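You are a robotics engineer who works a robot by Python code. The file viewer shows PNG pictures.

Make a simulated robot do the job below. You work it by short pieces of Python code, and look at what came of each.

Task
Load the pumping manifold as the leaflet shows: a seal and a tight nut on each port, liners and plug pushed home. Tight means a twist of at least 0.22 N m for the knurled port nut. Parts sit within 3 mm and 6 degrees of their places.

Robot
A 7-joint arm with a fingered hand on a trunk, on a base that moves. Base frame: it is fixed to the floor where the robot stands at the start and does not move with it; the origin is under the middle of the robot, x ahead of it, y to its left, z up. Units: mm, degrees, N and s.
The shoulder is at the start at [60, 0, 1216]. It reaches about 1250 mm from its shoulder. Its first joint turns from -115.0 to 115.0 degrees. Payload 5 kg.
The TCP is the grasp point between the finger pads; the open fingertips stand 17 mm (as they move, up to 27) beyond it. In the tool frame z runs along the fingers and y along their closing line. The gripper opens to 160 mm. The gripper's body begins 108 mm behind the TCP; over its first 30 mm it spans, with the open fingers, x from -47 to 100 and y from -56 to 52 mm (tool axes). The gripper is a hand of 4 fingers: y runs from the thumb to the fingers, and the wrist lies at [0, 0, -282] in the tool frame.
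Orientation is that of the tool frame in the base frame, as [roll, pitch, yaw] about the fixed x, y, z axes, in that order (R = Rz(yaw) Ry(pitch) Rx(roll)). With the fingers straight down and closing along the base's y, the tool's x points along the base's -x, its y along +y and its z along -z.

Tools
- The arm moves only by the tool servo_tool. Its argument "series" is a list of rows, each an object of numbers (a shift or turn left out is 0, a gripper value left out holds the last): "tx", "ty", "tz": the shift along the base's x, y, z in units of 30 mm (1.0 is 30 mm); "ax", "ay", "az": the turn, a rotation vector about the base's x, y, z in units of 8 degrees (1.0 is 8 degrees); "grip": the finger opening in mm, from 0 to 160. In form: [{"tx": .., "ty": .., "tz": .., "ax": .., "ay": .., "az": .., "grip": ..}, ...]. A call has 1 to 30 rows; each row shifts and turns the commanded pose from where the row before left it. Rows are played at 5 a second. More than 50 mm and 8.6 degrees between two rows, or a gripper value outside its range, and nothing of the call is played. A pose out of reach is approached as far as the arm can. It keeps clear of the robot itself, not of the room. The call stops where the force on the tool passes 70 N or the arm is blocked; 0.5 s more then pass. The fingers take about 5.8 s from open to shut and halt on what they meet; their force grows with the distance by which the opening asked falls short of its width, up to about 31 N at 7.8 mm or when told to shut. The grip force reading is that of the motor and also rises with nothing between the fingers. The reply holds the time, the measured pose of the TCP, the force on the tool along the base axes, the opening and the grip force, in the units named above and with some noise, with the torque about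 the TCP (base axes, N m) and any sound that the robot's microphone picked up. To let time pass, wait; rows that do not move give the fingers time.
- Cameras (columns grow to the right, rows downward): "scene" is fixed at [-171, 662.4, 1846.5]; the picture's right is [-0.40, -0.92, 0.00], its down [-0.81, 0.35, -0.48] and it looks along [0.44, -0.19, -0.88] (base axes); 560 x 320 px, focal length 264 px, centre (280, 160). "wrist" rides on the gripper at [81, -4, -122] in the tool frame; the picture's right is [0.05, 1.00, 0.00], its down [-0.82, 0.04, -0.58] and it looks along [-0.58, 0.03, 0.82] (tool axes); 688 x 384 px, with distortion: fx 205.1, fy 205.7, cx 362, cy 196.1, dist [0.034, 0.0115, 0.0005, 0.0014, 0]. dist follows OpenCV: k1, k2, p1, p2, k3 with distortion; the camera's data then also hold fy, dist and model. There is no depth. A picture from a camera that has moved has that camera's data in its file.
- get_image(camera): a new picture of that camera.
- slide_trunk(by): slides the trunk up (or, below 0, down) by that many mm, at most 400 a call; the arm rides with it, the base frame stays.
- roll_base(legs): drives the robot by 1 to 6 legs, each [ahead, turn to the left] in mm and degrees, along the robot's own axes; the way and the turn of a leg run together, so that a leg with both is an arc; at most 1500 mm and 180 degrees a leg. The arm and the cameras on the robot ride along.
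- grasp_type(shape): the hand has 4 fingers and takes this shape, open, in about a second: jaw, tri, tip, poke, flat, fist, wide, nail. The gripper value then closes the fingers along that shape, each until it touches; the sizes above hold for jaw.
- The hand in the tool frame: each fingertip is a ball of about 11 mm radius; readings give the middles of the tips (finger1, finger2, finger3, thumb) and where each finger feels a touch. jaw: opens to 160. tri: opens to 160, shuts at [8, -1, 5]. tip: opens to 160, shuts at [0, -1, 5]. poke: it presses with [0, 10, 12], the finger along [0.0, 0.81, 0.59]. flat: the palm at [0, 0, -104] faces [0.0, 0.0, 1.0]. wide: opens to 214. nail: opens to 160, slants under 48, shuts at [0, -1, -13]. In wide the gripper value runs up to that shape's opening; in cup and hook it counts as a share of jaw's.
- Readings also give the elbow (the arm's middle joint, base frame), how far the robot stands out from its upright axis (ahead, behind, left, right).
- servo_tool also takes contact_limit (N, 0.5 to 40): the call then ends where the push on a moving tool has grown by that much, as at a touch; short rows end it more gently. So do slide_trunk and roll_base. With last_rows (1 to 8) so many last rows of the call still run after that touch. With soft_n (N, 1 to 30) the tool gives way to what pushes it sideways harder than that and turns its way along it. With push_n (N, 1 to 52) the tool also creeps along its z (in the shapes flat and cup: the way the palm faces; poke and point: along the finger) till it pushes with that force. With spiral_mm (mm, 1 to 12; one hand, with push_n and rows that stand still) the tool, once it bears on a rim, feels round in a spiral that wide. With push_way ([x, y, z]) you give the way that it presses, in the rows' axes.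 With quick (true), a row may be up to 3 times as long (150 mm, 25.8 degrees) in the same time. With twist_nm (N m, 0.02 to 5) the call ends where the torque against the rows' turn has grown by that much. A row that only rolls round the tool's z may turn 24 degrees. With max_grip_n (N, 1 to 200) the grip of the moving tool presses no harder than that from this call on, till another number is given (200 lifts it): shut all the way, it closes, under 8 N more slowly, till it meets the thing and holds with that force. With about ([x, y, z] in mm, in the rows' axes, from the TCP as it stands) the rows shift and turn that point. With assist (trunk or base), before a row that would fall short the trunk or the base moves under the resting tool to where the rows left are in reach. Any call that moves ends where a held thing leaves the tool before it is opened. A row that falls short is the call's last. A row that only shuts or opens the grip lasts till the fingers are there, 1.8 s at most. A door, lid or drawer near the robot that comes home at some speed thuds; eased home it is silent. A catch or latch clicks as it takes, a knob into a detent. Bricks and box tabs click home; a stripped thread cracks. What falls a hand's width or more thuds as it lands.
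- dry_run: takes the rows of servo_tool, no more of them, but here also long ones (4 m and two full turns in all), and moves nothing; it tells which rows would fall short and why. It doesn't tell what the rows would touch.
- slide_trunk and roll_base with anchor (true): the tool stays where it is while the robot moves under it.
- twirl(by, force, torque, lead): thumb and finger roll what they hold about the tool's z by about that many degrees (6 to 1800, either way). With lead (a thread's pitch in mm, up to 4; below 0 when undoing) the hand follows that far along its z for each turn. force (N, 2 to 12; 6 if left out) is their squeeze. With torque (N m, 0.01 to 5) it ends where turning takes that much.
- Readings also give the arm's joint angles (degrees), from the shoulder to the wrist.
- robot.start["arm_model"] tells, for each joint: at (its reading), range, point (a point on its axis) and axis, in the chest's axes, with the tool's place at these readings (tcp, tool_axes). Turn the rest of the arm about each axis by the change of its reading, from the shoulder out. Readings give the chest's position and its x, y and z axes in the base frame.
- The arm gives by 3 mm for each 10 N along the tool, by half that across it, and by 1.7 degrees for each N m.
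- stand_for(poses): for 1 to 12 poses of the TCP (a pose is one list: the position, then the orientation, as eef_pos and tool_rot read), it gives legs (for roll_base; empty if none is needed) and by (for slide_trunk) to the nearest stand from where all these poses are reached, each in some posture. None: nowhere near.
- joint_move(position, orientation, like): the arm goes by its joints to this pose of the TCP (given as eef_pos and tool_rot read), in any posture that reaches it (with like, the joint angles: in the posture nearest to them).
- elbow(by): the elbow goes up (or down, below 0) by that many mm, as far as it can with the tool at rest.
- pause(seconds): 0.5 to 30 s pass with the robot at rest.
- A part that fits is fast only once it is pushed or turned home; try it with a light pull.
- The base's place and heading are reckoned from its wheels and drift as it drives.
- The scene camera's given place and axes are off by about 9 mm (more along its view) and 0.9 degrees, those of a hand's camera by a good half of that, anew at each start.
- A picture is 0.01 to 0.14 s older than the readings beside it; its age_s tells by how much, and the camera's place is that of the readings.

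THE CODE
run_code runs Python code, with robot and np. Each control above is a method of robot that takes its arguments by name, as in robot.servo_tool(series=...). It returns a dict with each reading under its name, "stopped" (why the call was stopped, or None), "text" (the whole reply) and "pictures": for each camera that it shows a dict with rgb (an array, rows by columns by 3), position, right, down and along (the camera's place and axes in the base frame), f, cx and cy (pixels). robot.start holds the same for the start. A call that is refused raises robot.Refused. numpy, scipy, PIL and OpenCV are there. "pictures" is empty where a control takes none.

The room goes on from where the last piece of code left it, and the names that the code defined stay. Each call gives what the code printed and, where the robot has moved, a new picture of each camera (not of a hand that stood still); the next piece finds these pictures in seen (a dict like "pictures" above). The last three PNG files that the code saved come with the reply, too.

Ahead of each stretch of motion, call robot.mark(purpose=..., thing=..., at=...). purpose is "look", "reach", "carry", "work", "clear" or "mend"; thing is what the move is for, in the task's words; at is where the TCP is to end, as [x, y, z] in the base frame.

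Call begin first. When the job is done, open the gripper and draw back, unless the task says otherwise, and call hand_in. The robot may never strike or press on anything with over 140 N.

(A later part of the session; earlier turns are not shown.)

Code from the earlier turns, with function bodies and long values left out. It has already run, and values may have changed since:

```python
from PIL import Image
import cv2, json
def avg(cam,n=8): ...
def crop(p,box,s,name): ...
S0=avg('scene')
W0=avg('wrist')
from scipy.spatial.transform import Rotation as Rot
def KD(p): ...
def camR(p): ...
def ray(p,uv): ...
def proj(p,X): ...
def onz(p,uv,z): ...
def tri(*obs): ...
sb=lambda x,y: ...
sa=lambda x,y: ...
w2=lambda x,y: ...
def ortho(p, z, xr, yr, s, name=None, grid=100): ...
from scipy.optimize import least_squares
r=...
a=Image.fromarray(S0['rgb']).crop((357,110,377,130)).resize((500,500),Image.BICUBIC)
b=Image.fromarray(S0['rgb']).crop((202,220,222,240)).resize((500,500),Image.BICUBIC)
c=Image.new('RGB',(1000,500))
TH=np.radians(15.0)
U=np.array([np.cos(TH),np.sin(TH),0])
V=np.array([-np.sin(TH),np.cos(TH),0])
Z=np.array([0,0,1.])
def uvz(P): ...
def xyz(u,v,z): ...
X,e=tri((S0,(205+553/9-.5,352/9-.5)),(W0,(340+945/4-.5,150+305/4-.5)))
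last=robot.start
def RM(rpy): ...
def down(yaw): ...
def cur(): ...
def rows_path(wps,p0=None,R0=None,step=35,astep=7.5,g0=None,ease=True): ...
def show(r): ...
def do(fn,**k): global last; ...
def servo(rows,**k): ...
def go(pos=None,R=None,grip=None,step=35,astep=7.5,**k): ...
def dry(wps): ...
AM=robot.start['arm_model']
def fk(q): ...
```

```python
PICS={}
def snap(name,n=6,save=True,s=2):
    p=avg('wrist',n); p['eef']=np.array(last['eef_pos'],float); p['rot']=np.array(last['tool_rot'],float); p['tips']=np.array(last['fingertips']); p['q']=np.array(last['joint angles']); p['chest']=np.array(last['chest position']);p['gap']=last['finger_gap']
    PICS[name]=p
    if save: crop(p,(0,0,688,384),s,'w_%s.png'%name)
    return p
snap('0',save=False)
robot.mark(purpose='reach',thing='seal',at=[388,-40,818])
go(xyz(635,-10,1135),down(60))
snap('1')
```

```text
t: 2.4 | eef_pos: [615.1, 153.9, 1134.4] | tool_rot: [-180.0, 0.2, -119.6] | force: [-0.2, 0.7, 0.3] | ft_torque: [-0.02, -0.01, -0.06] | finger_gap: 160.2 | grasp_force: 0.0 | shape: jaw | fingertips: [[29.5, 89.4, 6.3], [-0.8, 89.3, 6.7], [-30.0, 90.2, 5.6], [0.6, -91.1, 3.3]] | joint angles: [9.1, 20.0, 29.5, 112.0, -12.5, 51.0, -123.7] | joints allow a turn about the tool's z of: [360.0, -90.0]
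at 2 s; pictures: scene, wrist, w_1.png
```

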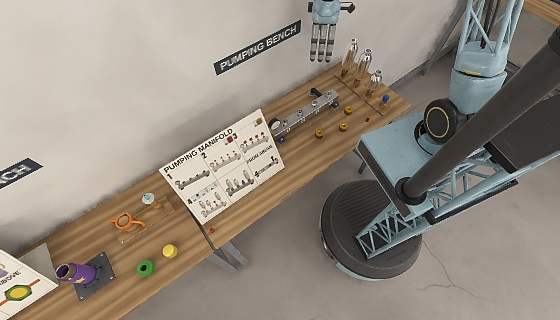

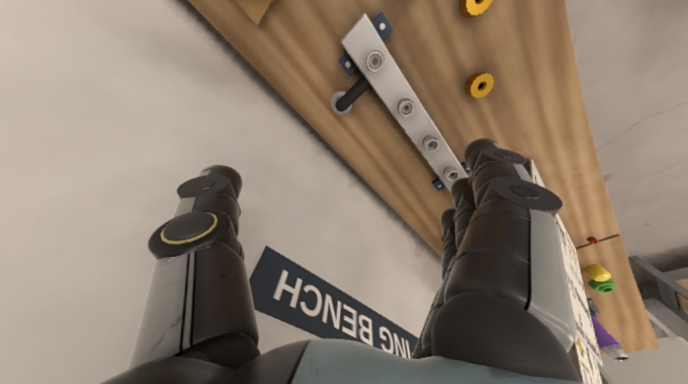

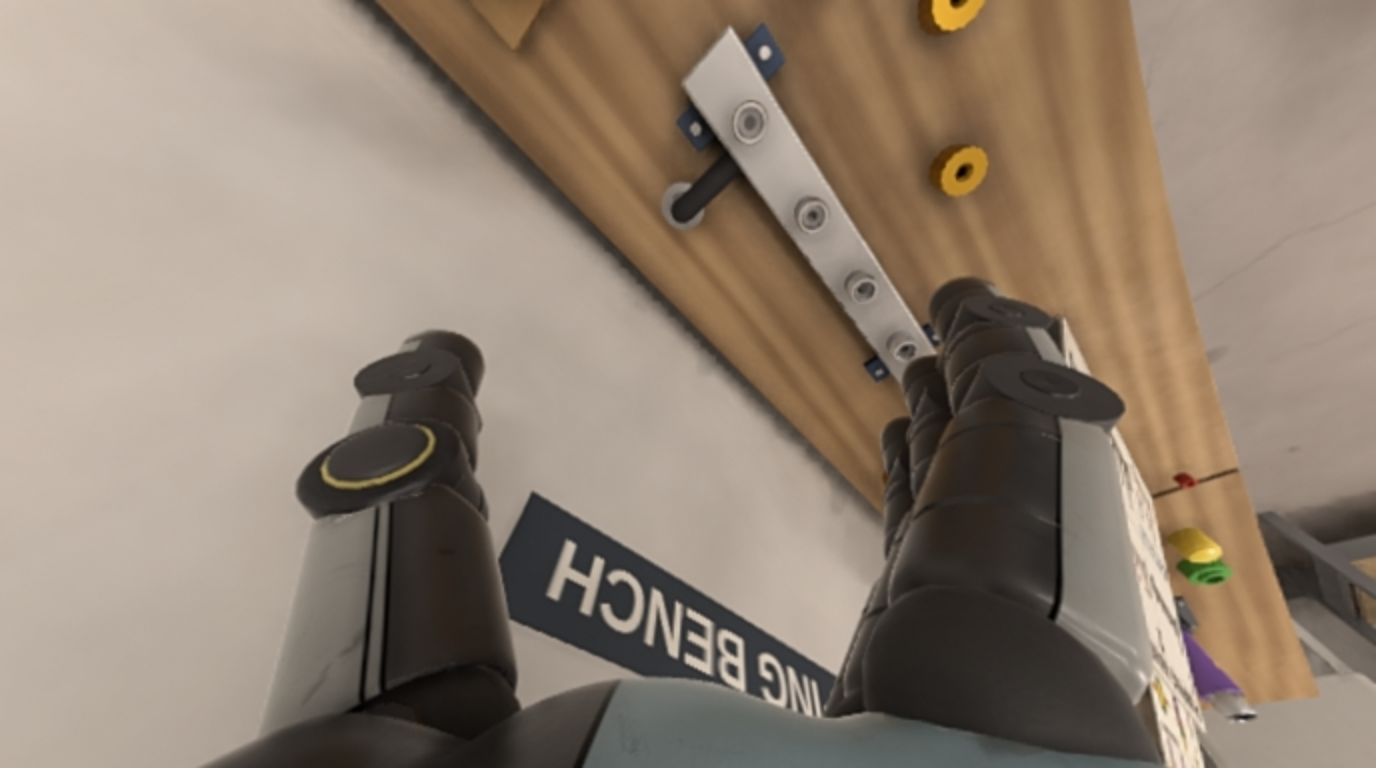

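```python
do(robot.grasp_type,shape='tip')
snap('1b')
do(robot.slide_trunk,by=160,anchor=True)
print(last['chest position'],last['chest axes'])
snap('1c')
```

```text
t: 3.3 | eef_pos: [615.1, 153.9, 1134.6] | tool_rot: [179.9, 0.1, -119.6] | force: [-0.9, 0.0, -0.8] | ft_torque: [0.0, 0.0, -0.01] | finger_gap: 160.2 | grasp_force: 0.1 | shape: tip | fingertips: [[30.2, 124.3, -14.0], [-0.8, 89.3, 6.7], [-29.9, 123.7, -14.0], [-0.1, -93.0, 3.9]] | joint angles: [9.1, 20.0, 29.5, 111.9, -12.4, 51.0, -123.6]
t: 6.2 | eef_pos: [615.8, 153.6, 1133.5] | tool_rot: [179.9, 0.1, -119.6] | force: [0.8, 0.5, 0.1] | ft_torque: [0.01, -0.04, -0.01] | finger_gap: 160.2 | grasp_force: 0.1 | shape: tip | fingertips: [[29.5, 124.8, -14.8], [-0.3, 89.4, 6.1], [-29.6, 125.3, -14.8], [-0.1, -93.0, 3.9]] | joint angles: [2.9, 32.9, 22.5, 116.8, -21.6, 34.2, -115.9]
[-1.3, 1.0, 1376.3] [[1.0, 0.0, -0.0001], [0.0, 1.0, -0.0002], [0.0001, 0.0002, 1.0]]
at 6 s; pictures: scene, wrist, w_1b.png, w_1c.png
```

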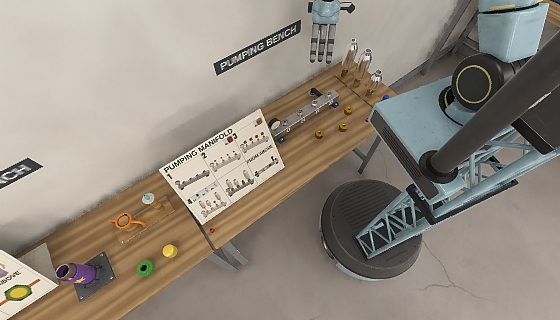

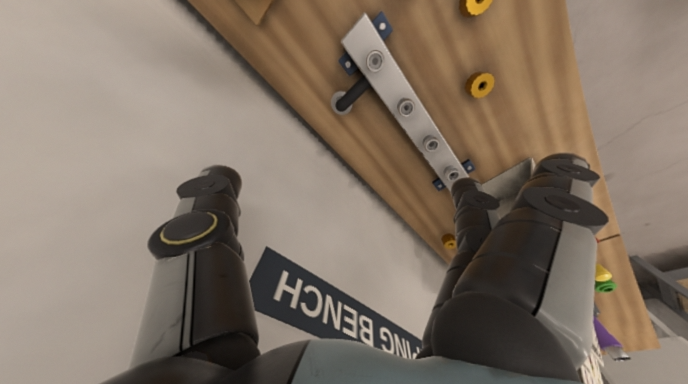

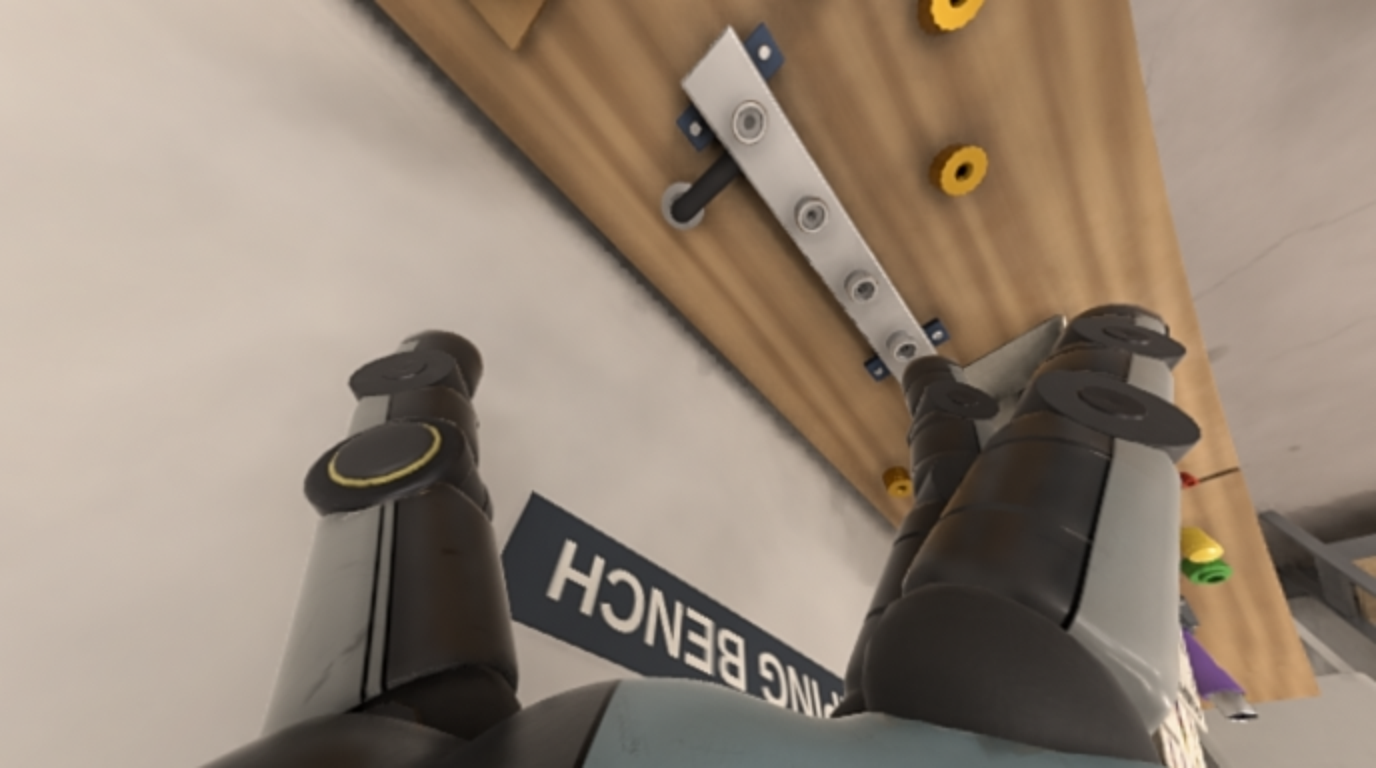

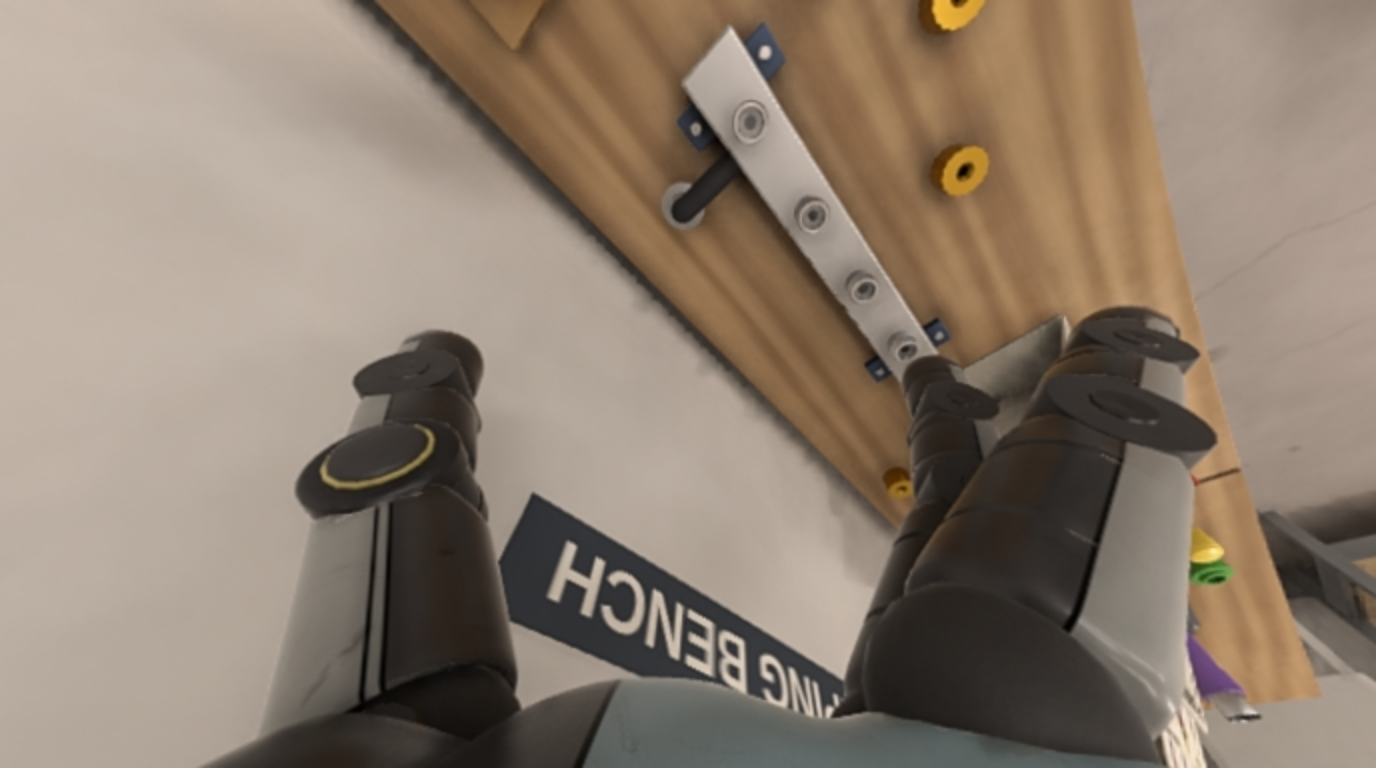

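```python
go(xyz(622,-45,1095),down(60),grip=40,step=5)
snap('2')
```

```text
t: 8.9 | eef_pos: [613.1, 117.2, 1096.2] | tool_rot: [180.0, 0.1, -120.3] | force: [0.1, 0.2, -0.7] | ft_torque: [0.02, 0.02, -0.03] | finger_gap: 40.6 | grasp_force: 2.9 | shape: tip | fingertips: [[30.4, 124.0, -13.9], [0.3, 21.8, 3.5], [-29.9, 124.0, -13.6], [0.2, -34.9, 3.6]] | joint angles: [4.9, 35.4, 20.4, 118.8, -24.0, 29.6, -116.8] | joints allow a turn about the tool's z of: [360.0, -90.0]
at 9 s; pictures: scene, wrist, w_2.png
```

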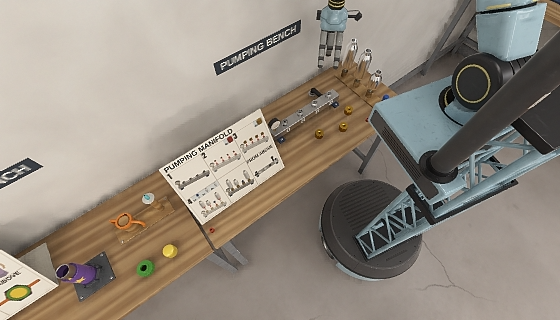

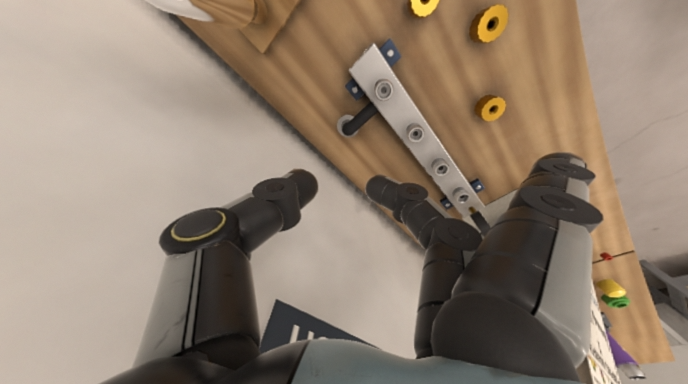

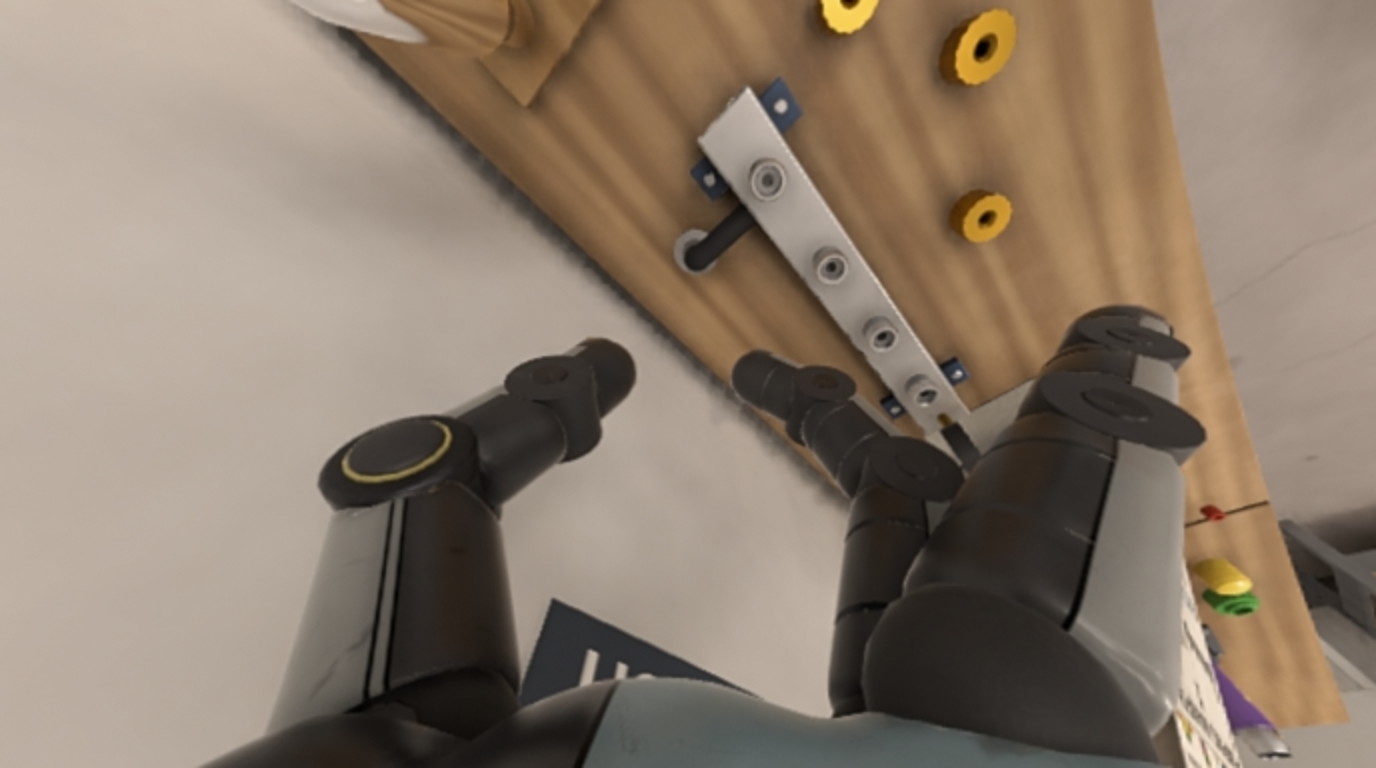

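```python
dry([(xyz(480,-95,1010),down(35),None),(xyz(375,-130,920),down(15),None),(xyz(364,-135,820),down(15),None)])
go(xyz(480,-95,1010),down(35)); snap('3')
go(xyz(375,-130,920),down(15)); snap('4')
```

```text
every row is in reach
fingertips at the last pose, as now bent (base frame): [[325.0, 76.0, 834.0], [380.0, -15.0, 816.0], [383.0, 92.0, 834.0], [395.0, -70.0, 817.0]]
t: 10.5 | eef_pos: [485.5, 31.6, 1011.1] | tool_rot: [-179.8, -0.2, -144.8] | force: [-0.4, 0.0, -0.2] | ft_torque: [-0.04, -0.01, 0.0] | finger_gap: 41.2 | grasp_force: 0.1 | shape: tip | fingertips: [[30.3, 125.2, -15.4], [-0.6, 30.6, 5.7], [-30.1, 124.6, -14.5], [0.0, -32.6, 4.6]] | joint angles: [-0.9, 37.4, 3.8, 136.8, -23.9, 6.4, -97.3] | joints allow a turn about the tool's z of: [360.0, -120.0]
t: 12.0 | eef_pos: [398.8, -28.4, 918.9] | tool_rot: [179.8, -0.1, -165.3] | force: [0.1, 0.9, -0.6] | ft_torque: [-0.01, -0.04, -0.04] | finger_gap: 41.2 | grasp_force: 0.0 | shape: tip | fingertips: [[30.3, 125.2, -15.4], [-0.6, 30.6, 5.7], [-30.1, 124.6, -14.5], [0.0, -32.6, 4.6]] | joint angles: [-0.3, 51.3, -5.1, 143.6, -16.1, -15.1, -92.1] | joints allow a turn about the tool's z of: [360.0, -160.0]
at 12 s; pictures: scene, wrist, w_3.png, w_4.png
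```

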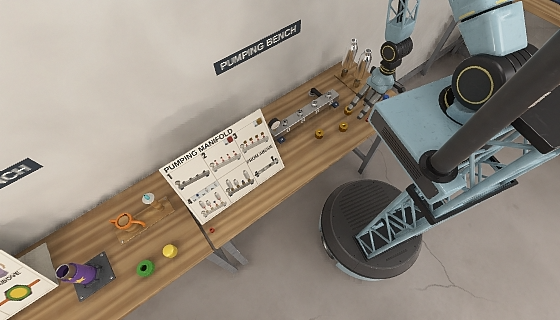

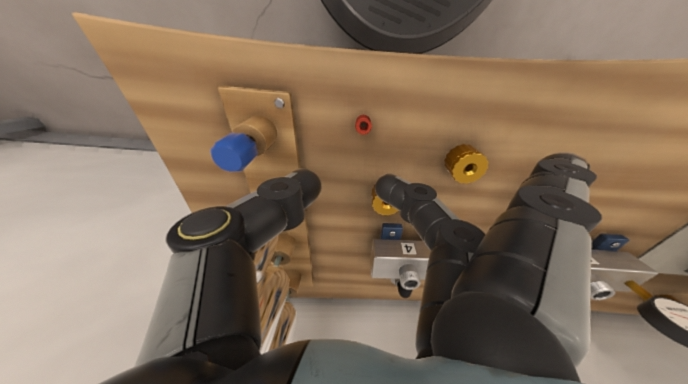

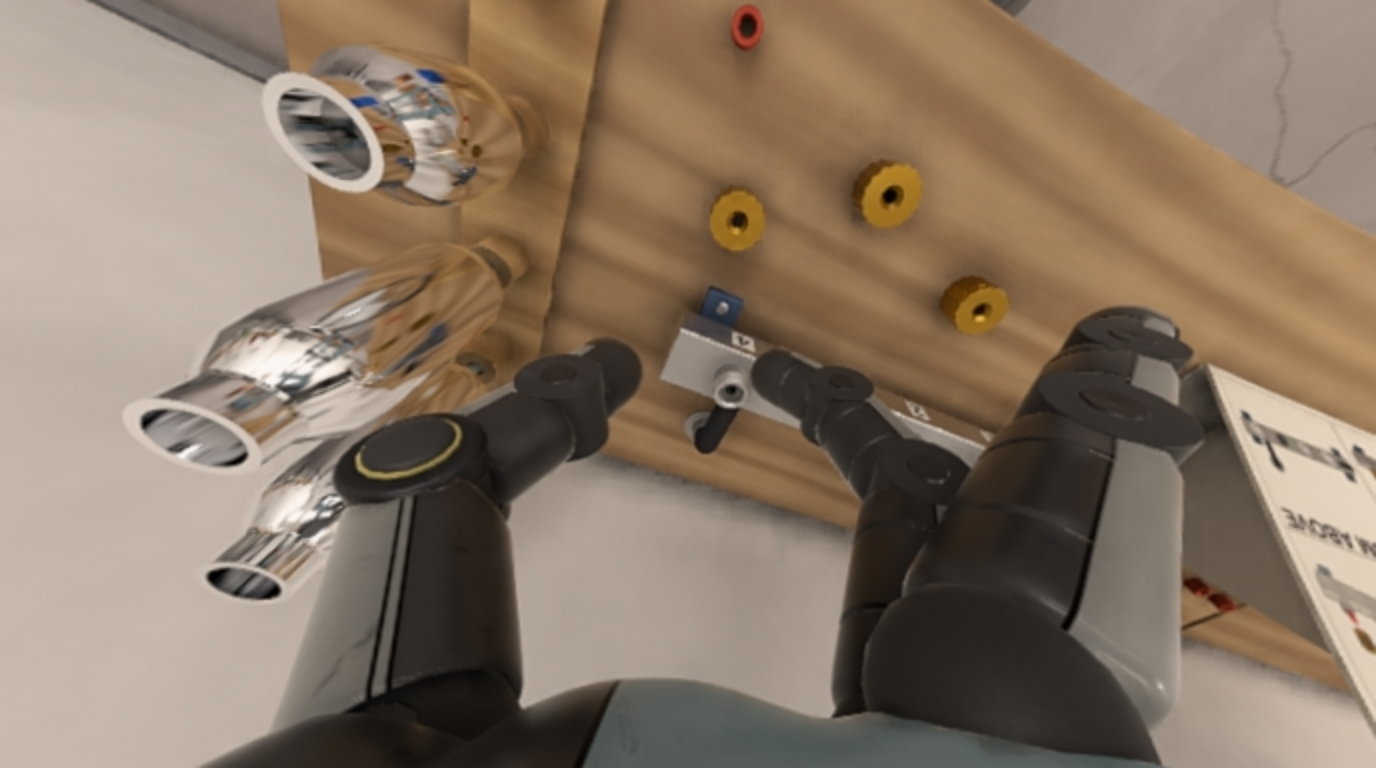

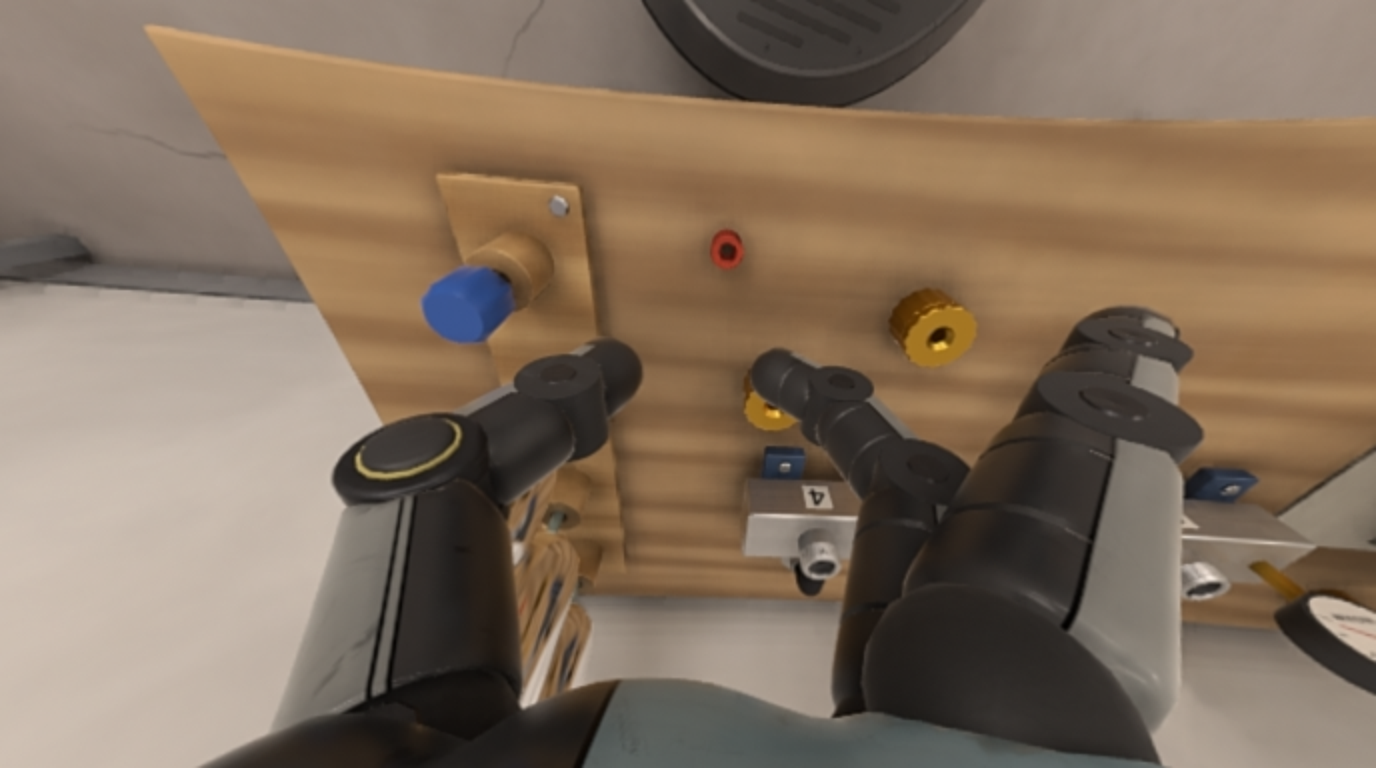

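```python
def tiles(items,name,half=14,s=10,cols=5,marks=None):
    ims=[]
    for k,it in enumerate(items):
        p,uv,lab=it[:3]
        if isinstance(p,str): p=PICS[p]
        x0=int(round(uv[0]))-half;y0=int(round(uv[1]))-half
        n=2*half+1
        im=np.array(Image.fromarray(p['rgb']).crop((x0,y0,x0+n,y0+n)).resize((n*s,n*s),Image.BICUBIC))
        f=lambda q:(int(round((q[0]-x0+.5)*s)),int(round((q[1]-y0+.5)*s)))
        if len(it)>3:
            for q in it[3]: cv2.circle(im,f(q),1,(0,255,0),-1)
        else: cv2.drawMarker(im,f(uv),(0,255,0),cv2.MARKER_CROSS,12,1)
        cv2.putText(im,'%s %.1f,%.1f'%(lab,uv[0],uv[1]),(3,14),0,.5,(0,255,255),1)
        ims.append(im)
    while len(ims)%cols: ims.append(np.zeros_like(ims[0]))
    Image.fromarray(np.vstack([np.hstack(ims[i:i+cols]) for i in range(0,len(ims),cols)])).save(name)
OBS={
 'scrRB':{'0':(614,106),'1':(696,129),'2':(709,179)},
 'scrRF':{'1':(764,52),'2':(781,106),'3':(722,308),'4':(785,467)},
 'scrLF':{'2':(958,373),'4':(1231,490)},
 'scrLB':{'1':(879,372),'2':(895,409)},
 'p4':{'0':(611,31),'1':(749,121),'2':(767,180),'3':(730,391),'4':(822,566)},
 'p3':{'0':(731,3),'1':(813,215),'2':(831,268)},
 'p2':{'1':(864,290),'2':(883,337)},
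 'p1':{'1':(907,351),'2':(924,395),'4':(1208,589)},
 'mcB':{'0':(567,94),'1':(682,84),'2':(698,139),'3':(660,377),'4':(744,555)},
 'mcF':{'0':(538,7),'1':(730,26),'2':(749,87),'3':(681,327),'4':(749,515)},
 'n1':{'2':(850,1),'3':(738,222)},
 'n2':{'2':(985,48),'3':(892,197),'4':(940,337)},
 'n3':{'1':(964,171),'2':(987,218),'3':(982,312)},
 'sA':{'3':(747,27),'4':(728,251)},
 'rackc':{'0':(521,228),'1':(515,49),'2':(526,105),'4':(625,571)},
 'signB':{'0':(708,440),'1':(532,491),'2':(553,598)},
}
OBS={k:{n:np.array(w2(*uv)) for n,uv in d.items()} for k,d in OBS.items()}
it=[(n,uv,k+'/'+n) for k,d in OBS.items() for n,uv in d.items()]
tiles(it[:30],'a.png',half=11,s=10,cols=6); tiles(it[30:],'b.png',half=11,s=10,cols=6)
crop(PICS['3'],(570,170,688,384),6,'c.png')
```

```text
at 12 s; pictures: a.png, b.png, c.png
```

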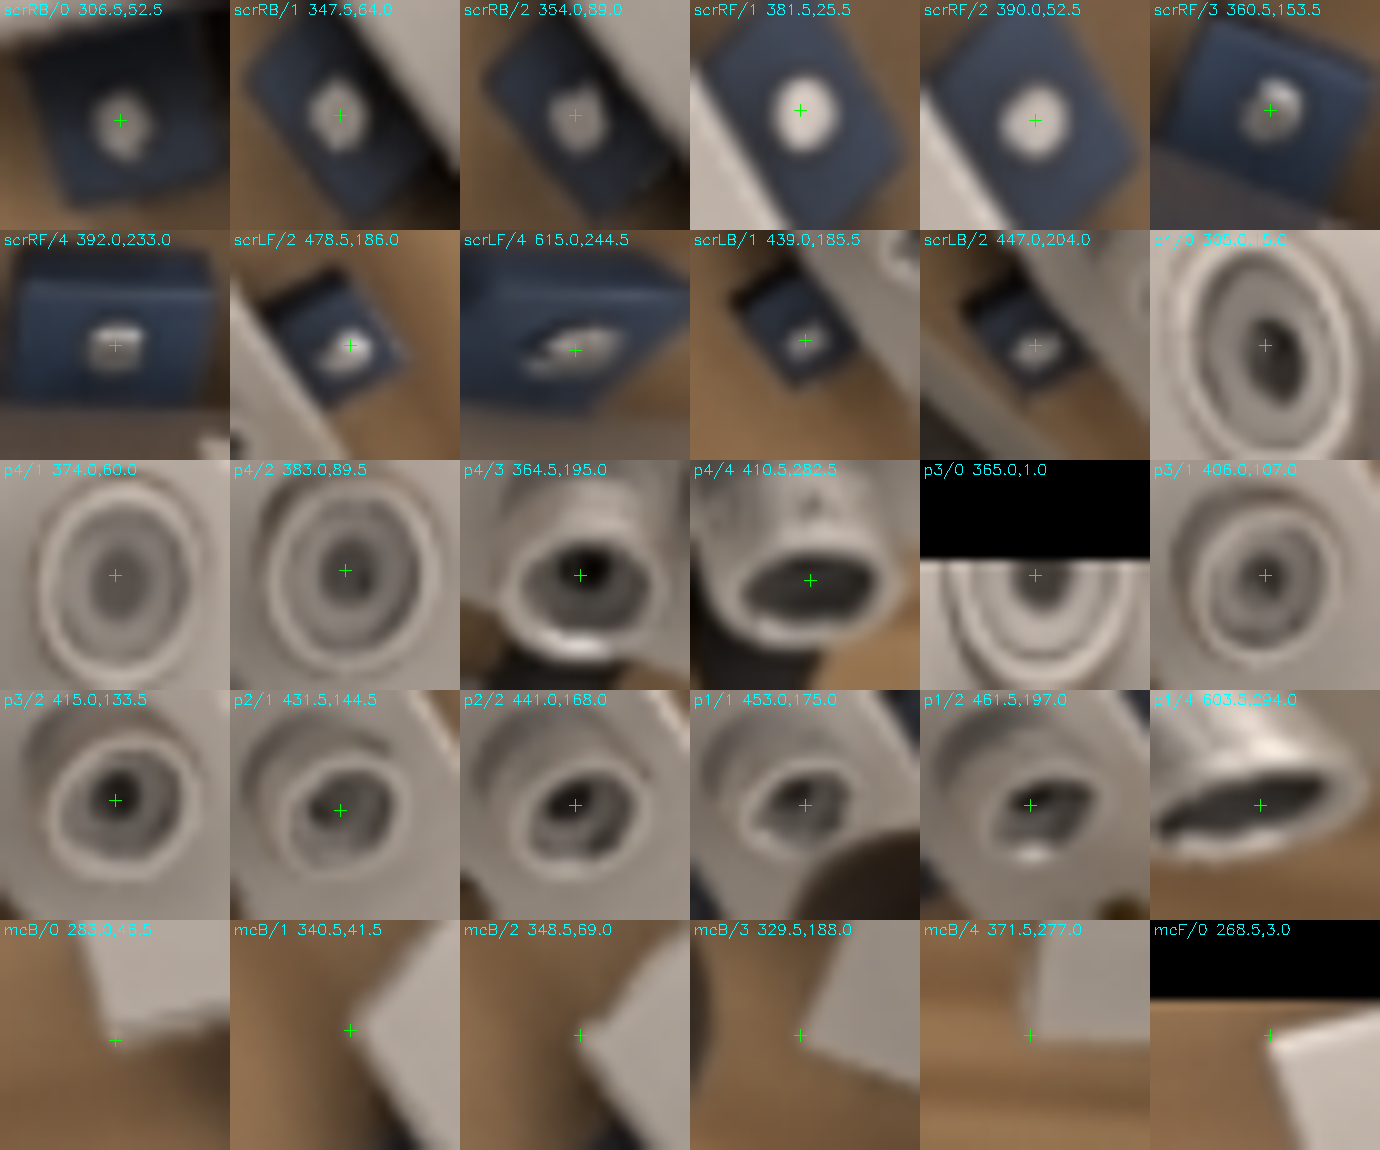

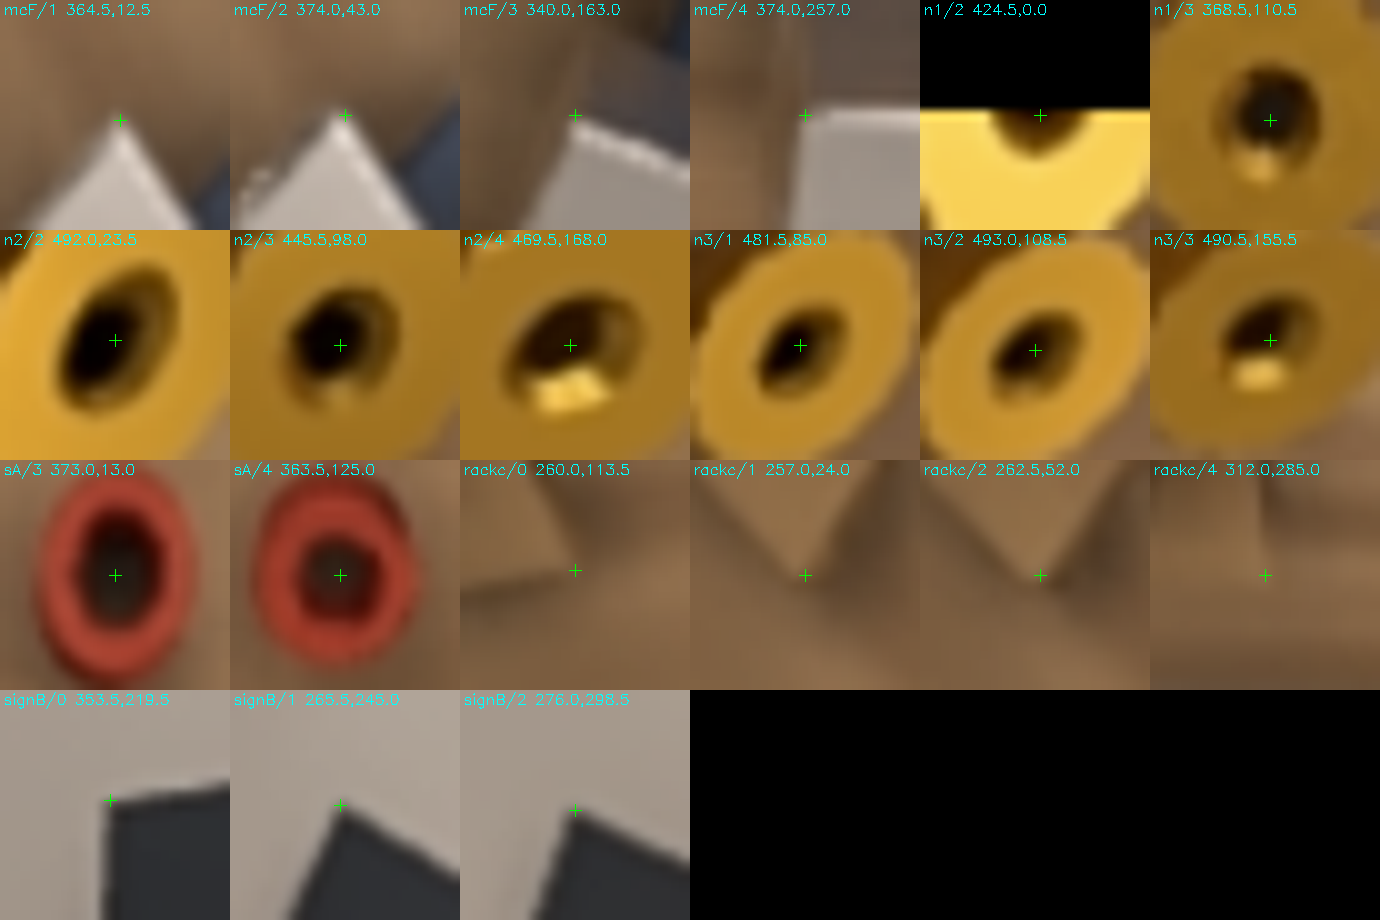

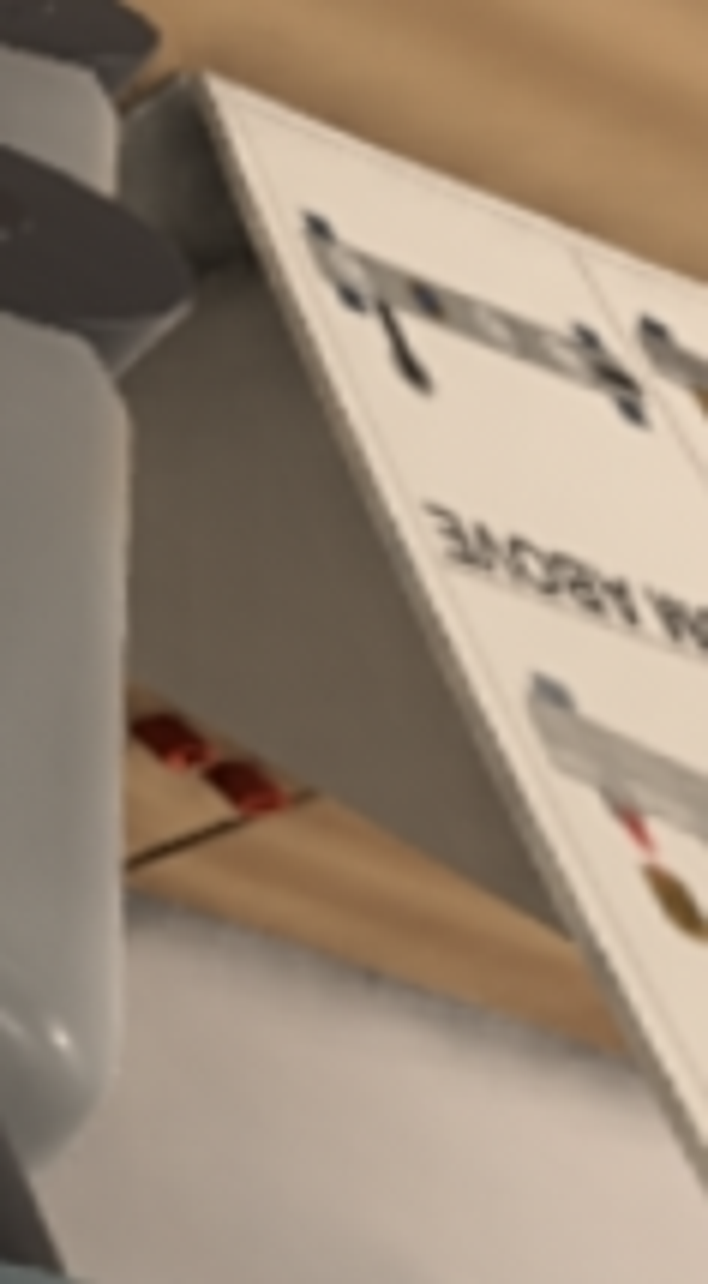

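```python
adj={'scrRB':{'0':(.3,.6),'1':(-.2,.1),'2':(.3,.3)},'scrRF':{'1':(.5,.4),'2':(0,.2),'3':(0,.5),'4':(0,1)},'scrLF':{'2':(-.5,.6),'4':(0,.5)},'scrLB':{'1':(.1,.3),'2':(.1,.4)},
'p4':{'0':(.5,.5),'1':(.5,.5),'2':(.7,.7),'3':(.6,1.6),'4':(0,.7)},'p3':{'0':None,'1':(.3,1),'2':(.7,.7)},'p2':{'1':(.3,.7),'2':(.6,1.2)},'p1':{'1':(-.2,.5),'2':(1.3,1),'4':(-1.8,.1)},
'mcB':{'0':(-.2,.3),'1':(0,.3),'2':(0,.8),'3':(0,.8),'4':(-.2,.4)},'mcF':{'0':(0,.7),'2':(-.5,-.2),'3':(0,.7),'4':(0,-.2)},'n1':{'2':(0,-1.3),'3':(-.3,.4)},'n2':{'2':(.3,.1),'3':(.1,.3),'4':(.3,.7)},'n3':{'1':(.3,.6),'2':(.2,.8),'3':(.1,.3)},
'sA':{'3':(.4,-.5),'4':(-.3,.5)},'rackc':{'0':(.5,-.2),'1':(-.2,1),'2':(0,1),'4':None},'signB':{'0':(-.5,.3),'1':(.2,-.1),'2':(-.3,-.1)}}
for k,d in adj.items():
    for n,a in d.items():
        if a is None: OBS[k].pop(n)
        else: OBS[k][n]=OBS[k][n]+a
for n,p in PICS.items():
    R=RM(p['rot']); 
    pts,Rt=fk(p['q'])
    print(n,R.inv().apply(p['position']-p['eef']),(R.inv()*Rot.from_matrix(camR(p))).as_euler('xyz',degrees=True),p['position'],pts[-1]+p['chest']-p['eef'],(Rot.from_matrix(Rt)*R.inv()).as_rotvec(degrees=True),p['chest'])
for k,d in OBS.items():
    X,e=tri(*[(PICS[n],uv) for n,uv in d.items()]); print(k,X,uvz(X),e)
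```

```text
0 [  80.19   -4.34 -120.8 ] [-35.38  -0.09  86.98] [ 592.9  181.  1270.5] [-0.24  0.45 -1.17] [ 0.03 -0.03  0.09] [   0.5    0.6 1214.6]
1 [  82.4    -4.62 -122.19] [-35.2   -0.02  86.96] [ 578.2   79.6 1256.3] [ 0.44  0.73 -1.78] [-0.12  0.01  0.14] [   0.5    0.6 1214.6]
1b [  82.58   -4.27 -121.95] [-35.31  -0.1   87.07] [ 578.1   79.7 1256.4] [ 1.19  1.17 -1.32] [ 0.02 -0.18 -0.04] [   0.5    0.5 1214.6]
1c [  81.04   -3.74 -122.35] [-35.27  -0.08  87.12] [ 579.1   81.  1255.7] [-1.7   1.21  0.36] [-0.06 -0.06 -0.09] [  -1.3    1.  1376.3]
2 [  82.84   -3.94 -122.94] [-35.29  -0.07  86.97] [ 574.6   43.5 1219. ] [-2.22  0.45  1.16] [ 0.   -0.04  0.22] [  -1.3    0.9 1376.2]
3 [  80.25   -3.95 -120.51] [-35.32  -0.05  87.11] [ 422.3  -17.3 1131.9] [-1.09  0.96  0.3 ] [ 0.01 -0.07 -0.2 ] [  -1.5    1.4 1376.3]
4 [  81.61   -3.24 -121.27] [-35.34  -0.03  86.98] [ 321.   -52.6 1040.3] [-1.71  0.3  -1.2 ] [0.02 0.1  0.07] [  -0.7    0.5 1376.3]
scrRB [609.19  86.96 842.66] [610.94 -73.67 842.66] [array([0. , 2.5]), array([ 0.4, -1.4]), array([1.4, 0.4])]
scrRF [537.4   69.33 802.58] [537.03 -72.12 802.58] [array([-0.7,  0.1]), array([-0.2, -1. ]), array([0.7, 0.3]), array([ 0.5, -0.1])]
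scrLF [451.28 410.67 800.24] [542.19 279.87 800.24] [array([0.4, 0.2]), array([-1. , -0.1])]
scrLB [529.28 427.66 803.11] [621.93 276.1  803.11] [array([-0.3,  0.1]), array([ 0.3, -0.1])]
p4 [566.33 100.94 867.98] [573.16 -49.07 867.98] [array([3.7, 4.5]), array([ 0.7, -2.1]), array([ 0.9, -3.3]), array([ 0.3, -0.1]), array([0.2, 1.8])]
p3 [547.42 189.22 873.15] [577.74  41.09 873.15] [array([-0.3,  0.1]), array([ 0.2, -0.1])]
p2 [525.48 276.59 870.93] [579.16 131.17 870.93] [array([-0.2,  0.1]), array([ 0.2, -0.1])]
p1 [501.94 370.99 861.44] [580.86 228.43 861.44] [array([-0. ,  0.5]), array([ 0.4, -0.3]), array([-0.9, -0.1])]
mcB [603.88  54.86 844.45] [ 597.5  -103.31  844.45] [array([3.9, 3.2]), array([ 0.2, -3.4]), array([ 0.3, -3. ]), array([0.2, 0.1]), array([0.4, 1.5])]
mcF [555.55  42.81 843.03] [ 547.7  -102.44  843.03] [array([4.3, 4.5]), array([ 0.5, -3.2]), array([ 0.5, -4. ]), array([0.3, 0. ]), array([0.7, 1.4])]
n1 [473.76  35.42 811.02] [466.78 -88.41 811.02] [array([-1. , -1.3]), array([1.3, 0.4])]
n2 [394.41 109.49 813.9 ] [409.31   3.68 813.9 ] [array([-0.4, -0.3]), array([0.9, 0.2]), array([-0.4, -0. ])]
n3 [405.65 233.58 816.46] [452.29 120.63 816.46] [array([-0.2,  0.5]), array([ 0. , -0.7]), array([0.3, 0.2])]
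sA [388.26 -28.79 797.45] [ 367.58 -128.3   797.45] [array([-0.1, -0. ]), array([ 0.1, -0. ])]
rackc [710.16 -15.75 840.39] [ 681.88 -199.02  840.39] [array([0.1, 1.1]), array([ 0. , -1.8]), array([1.1, 1. ])]
signB [ 735.82  178.71 1114.11] [ 757.    -17.82 1114.11] [array([-0.1,  1.5]), array([ 0.4, -1.6]), array([1. , 0.5])]
at 12 s; pictures: none, as the robot has not moved
```

```python
T_C=np.array([81.3,-4.0,-121.7]); R_C=Rot.from_euler('xyz',[-35.3,-0.06,87.02],degrees=True)
def campose(p,m,d=None,src='cam'):
    if src=='cam': Rc=Rot.from_matrix(camR(p)); pc=np.array(p['position'],float)
    else: Rt=RM(p['rot']); Rc=Rt*R_C; pc=p['eef']+Rt.apply(T_C)
    Rt=Rc*R_C.inv()
    pc=pc+Rt.apply(m[:3]); Rc=Rt*Rot.from_rotvec(m[3:6],degrees=True)*R_C
    if d is not None: pc=pc+d[:3]; Rc=Rot.from_rotvec(d[3:6],degrees=True)*Rc
    q=dict(p); M=Rc.as_matrix(); q.update(position=pc,right=M[:,0],down=M[:,1],along=M[:,2])
    if len(m)>6: q['f']=p['f']*(1+m[6]/100); q['fy']=p['fy']*(1+m[6]/100); q['cx']=p['cx']+m[7]; q['cy']=p['cy']+m[8]
    return q
def BA(OBS,src='cam',sp=0.6,sr=0.08,spx=0.4,intr=False,verbose=True):
    names=sorted({n for d in OBS.values() for n in d}); ks=[k for k in OBS if len(OBS[k])>1]
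    nm=9 if intr else 6
    X0=np.array([tri(*[(PICS[n],uv) for n,uv in OBS[k].items()])[0] for k in ks])
    def unpack(x): return x[:nm],x[nm:nm+6*len(names)].reshape(-1,6),x[nm+6*len(names):].reshape(-1,3)
    idx={n:[i for i,k in enumerate(ks) if n in OBS[k]] for n in names}
    uv={n:np.array([OBS[ks[i]][n] for i in idx[n]]) for n in names}
    def res(x):
        m,D,X=unpack(x); r=[m[:3]/5,m[3:6]/.6]
        if intr: r.append(m[6:]/np.array([1,3,3]))
        for j,n in enumerate(names):
            q=campose(PICS[n],m,D[j],src)
            r+= [D[j,:3]/sp,D[j,3:]/sr]
            if idx[n]: r.append(((proj(q,X[idx[n]])-uv[n])/spx).ravel())
        return np.concatenate(r)
    s=least_squares(res,np.r_[np.zeros(nm+6*len(names)),X0.ravel()],loss='soft_l1',f_scale=2)
    m,D,X=unpack(s.x); sd=np.sqrt(np.diag(np.linalg.inv(s.jac.T@s.jac))); ms,Ds,Xs=unpack(sd)
    print(src,'cost',2*s.cost,'dof',len(s.fun)-len(s.x),'m',m,'sd',ms)
    if verbose:
        for j,n in enumerate(names): print(n,D[j])
        for i,k in enumerate(ks):
            print(k,X[i],uvz(X[i]),'sd',Xs[i],' '.join('%s:%.1f,%.1f'%(n,*(proj(campose(PICS[n],m,D[names.index(n)],src),X[i])[0]-o)) for n,o in OBS[k].items()))
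    return m,dict(zip(names,D)),dict(zip(ks,X))
M,DD,XX=BA(OBS)
BA(OBS,'eef',verbose=False);BA(OBS,'cam',sp=.05,sr=.01,verbose=False);BA(OBS,'eef',sp=.05,sr=.01,verbose=False);BA(OBS,intr=True,verbose=False);
```

```text
cam cost 20.977137968430362 dof 50 m [ 1.61  7.11 -0.02 -0.41  0.26  0.05] sd [1.24 2.21 5.   0.27 0.18 0.24]
0 [-0.03  0.04 -0.23  0.01  0.01  0.01]
1 [ 0.23  0.28  0.19  0.01 -0.05 -0.05]
2 [-0.16 -0.33  0.06  0.    0.03  0.06]
3 [-0.38 -0.02  0.11  0.    0.03 -0.  ]
4 [ 0.33  0.02 -0.13 -0.02 -0.02 -0.02]
scrRB [603.09  90.97 810.37] [606.08 -68.23 810.37] sd [1.1  1.06 6.06] 0:0.0,0.1 1:-0.1,-0.1 2:0.2,0.0
scrRF [526.94  72.22 809.11] [527.68 -66.63 809.11] sd [1.12 1.07 5.17] 1:-0.1,0.1 2:0.3,-0.1 3:-0.0,0.1 4:-0.1,-0.0
scrLF [443.12 404.93 809.47] [532.82 276.45 809.47] sd [1.74 2.39 5.51] 2:0.2,0.1 4:-0.1,0.0
scrLB [518.32 434.45 797.92] [613.1  285.49 797.92] sd [ 2.45 11.05 14.01] 1:-0.1,0.0 2:0.1,-0.0
p4 [558.61 105.98 867.34] [567.01 -42.22 867.34] sd [1.02 1.03 5.12] 0:-0.3,0.2 1:0.3,0.6 2:0.2,-0.3 3:-0.1,-0.2 4:0.0,0.1
p3 [537.1  192.95 868.75] [568.74  47.36 868.75] sd [1.31 2.98 9.32] 1:-0.0,0.0 2:0.0,-0.0
p2 [514.95 281.36 866.87] [570.23 138.49 866.87] sd [1.76 5.13 9.88] 1:0.0,-0.0 2:-0.0,0.0
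p1 [493.49 368.51 867.17] [572.05 228.23 867.17] sd [1.45 1.74 5.31] 1:-0.0,0.0 2:-0.0,-0.0 4:0.0,-0.0
mcB [596.09  60.03 843.33] [591.32 -96.29 843.33] sd [1.09 1.03 5.16] 0:0.3,-0.2 1:-0.0,-0.4 2:-0.1,0.3 3:-0.2,0.1 4:-0.0,-0.0
mcF [547.64  47.96 842.74] [541.39 -95.42 842.74] sd [1.09 1.04 5.14] 0:-0.1,-0.0 1:0.1,0.2 2:-0.1,-0.2 3:-0.2,0.1 4:0.3,-0.1
n1 [464.41  38.69 819.37] [458.6  -82.82 819.37] sd [1.15 1.21 5.41] 2:-0.4,-0.2 3:0.5,0.1
n2 [387.16 110.5  824.07] [402.57   6.53 824.07] sd [1.07 1.37 5.2 ] 2:-0.1,0.1 3:0.2,-0.2 4:-0.1,0.1
n3 [397.98 233.2  824.7 ] [444.78 122.25 824.7 ] sd [1.34 1.61 5.45] 1:0.1,0.0 2:-0.0,-0.0 3:-0.0,0.0
sA [380.77 -22.34 808.48] [ 362.01 -120.13  808.48] sd [1.19 1.34 5.44] 3:-0.0,-0.0 4:0.0,-0.0
rackc [713.82 -21.47 800.68] [ 683.94 -205.48  800.68] sd [1.7  1.58 6.65] 0:0.2,-0.1 1:-0.2,-0.3 2:0.1,0.2
signB [ 737.03  186.93 1106.77] [ 760.3   -10.2  1106.77] sd [1.16 1.37 5.1 ] 0:0.0,-0.1 1:0.1,0.0 2:-0.1,0.0
eef cost 27.867919463220034 dof 50 m [ 2.4   7.79 -0.13 -0.57  0.22 -0.33] sd [1.29 2.26 5.   0.27 0.18 0.25]
cam cost 49.08278956603991 dof 50 m [ 2.25  7.85 -1.14 -0.31  0.13  0.15] sd [0.79 1.85 5.02 0.22 0.13 0.16]
eef cost 66.08478802752481 dof 50 m [ 2.28  9.17 -0.75 -0.43  0.21 -0.18] sd [0.9  1.92 4.99 0.23 0.14 0.17]
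cam cost 18.056960966050717 dof 50 m [ 0.99  4.43 -0.01 -0.36  0.21  0.08  0.29 -2.    1.03] sd [1.7  2.68 5.   0.28 0.2  0.24 0.78 1.18 1.36]
at 12 s; pictures: none, as the robot has not moved
```

```python
def toolcam(m):
    p=PICS['0']; Mx=(Rot.from_rotvec(m[3:6],degrees=True)*R_C).as_matrix()
    q={k:p[k] for k in('f','fy','cx','cy','dist')}; q.update(position=T_C+m[:3],right=Mx[:,0],down=Mx[:,1],along=Mx[:,2])
    if len(m)>6: q['f']=p['f']*(1+m[6]/100); q['fy']=p['fy']*(1+m[6]/100); q['cx']=p['cx']+m[7]; q['cy']=p['cy']+m[8]
    return q
def sph(q,C,r,n=40):
    d=np.array(C,float)-q['position'];L=np.linalg.norm(d);d/=L
    a=np.cross(q['down'],d);a/=np.linalg.norm(a);b=np.cross(d,a)
    t=np.linspace(0,2*np.pi,n,endpoint=False); s=r/L
    return proj(q,q['position']+100*(d*np.sqrt(1-s*s)+s*(np.outer(np.cos(t),a)+np.outer(np.sin(t),b))))
q=toolcam(M); it=[]
for n,i,r in [('0',0,11),('0',1,11),('0',2,11),('0',3,13),('1c',1,11),('1c',3,13),('3',1,11),('3',3,13),('4',1,11),('4',3,13),('2',1,11),('2',3,13)]:
    C=PICS[n]['tips'][i]; it.append((n,proj(q,C)[0],'%s/%d'%(n,i),sph(q,C,r)))
tiles(it,'a.png',half=27,s=6,cols=4)
```

```text
at 12 s; pictures: a.png
```

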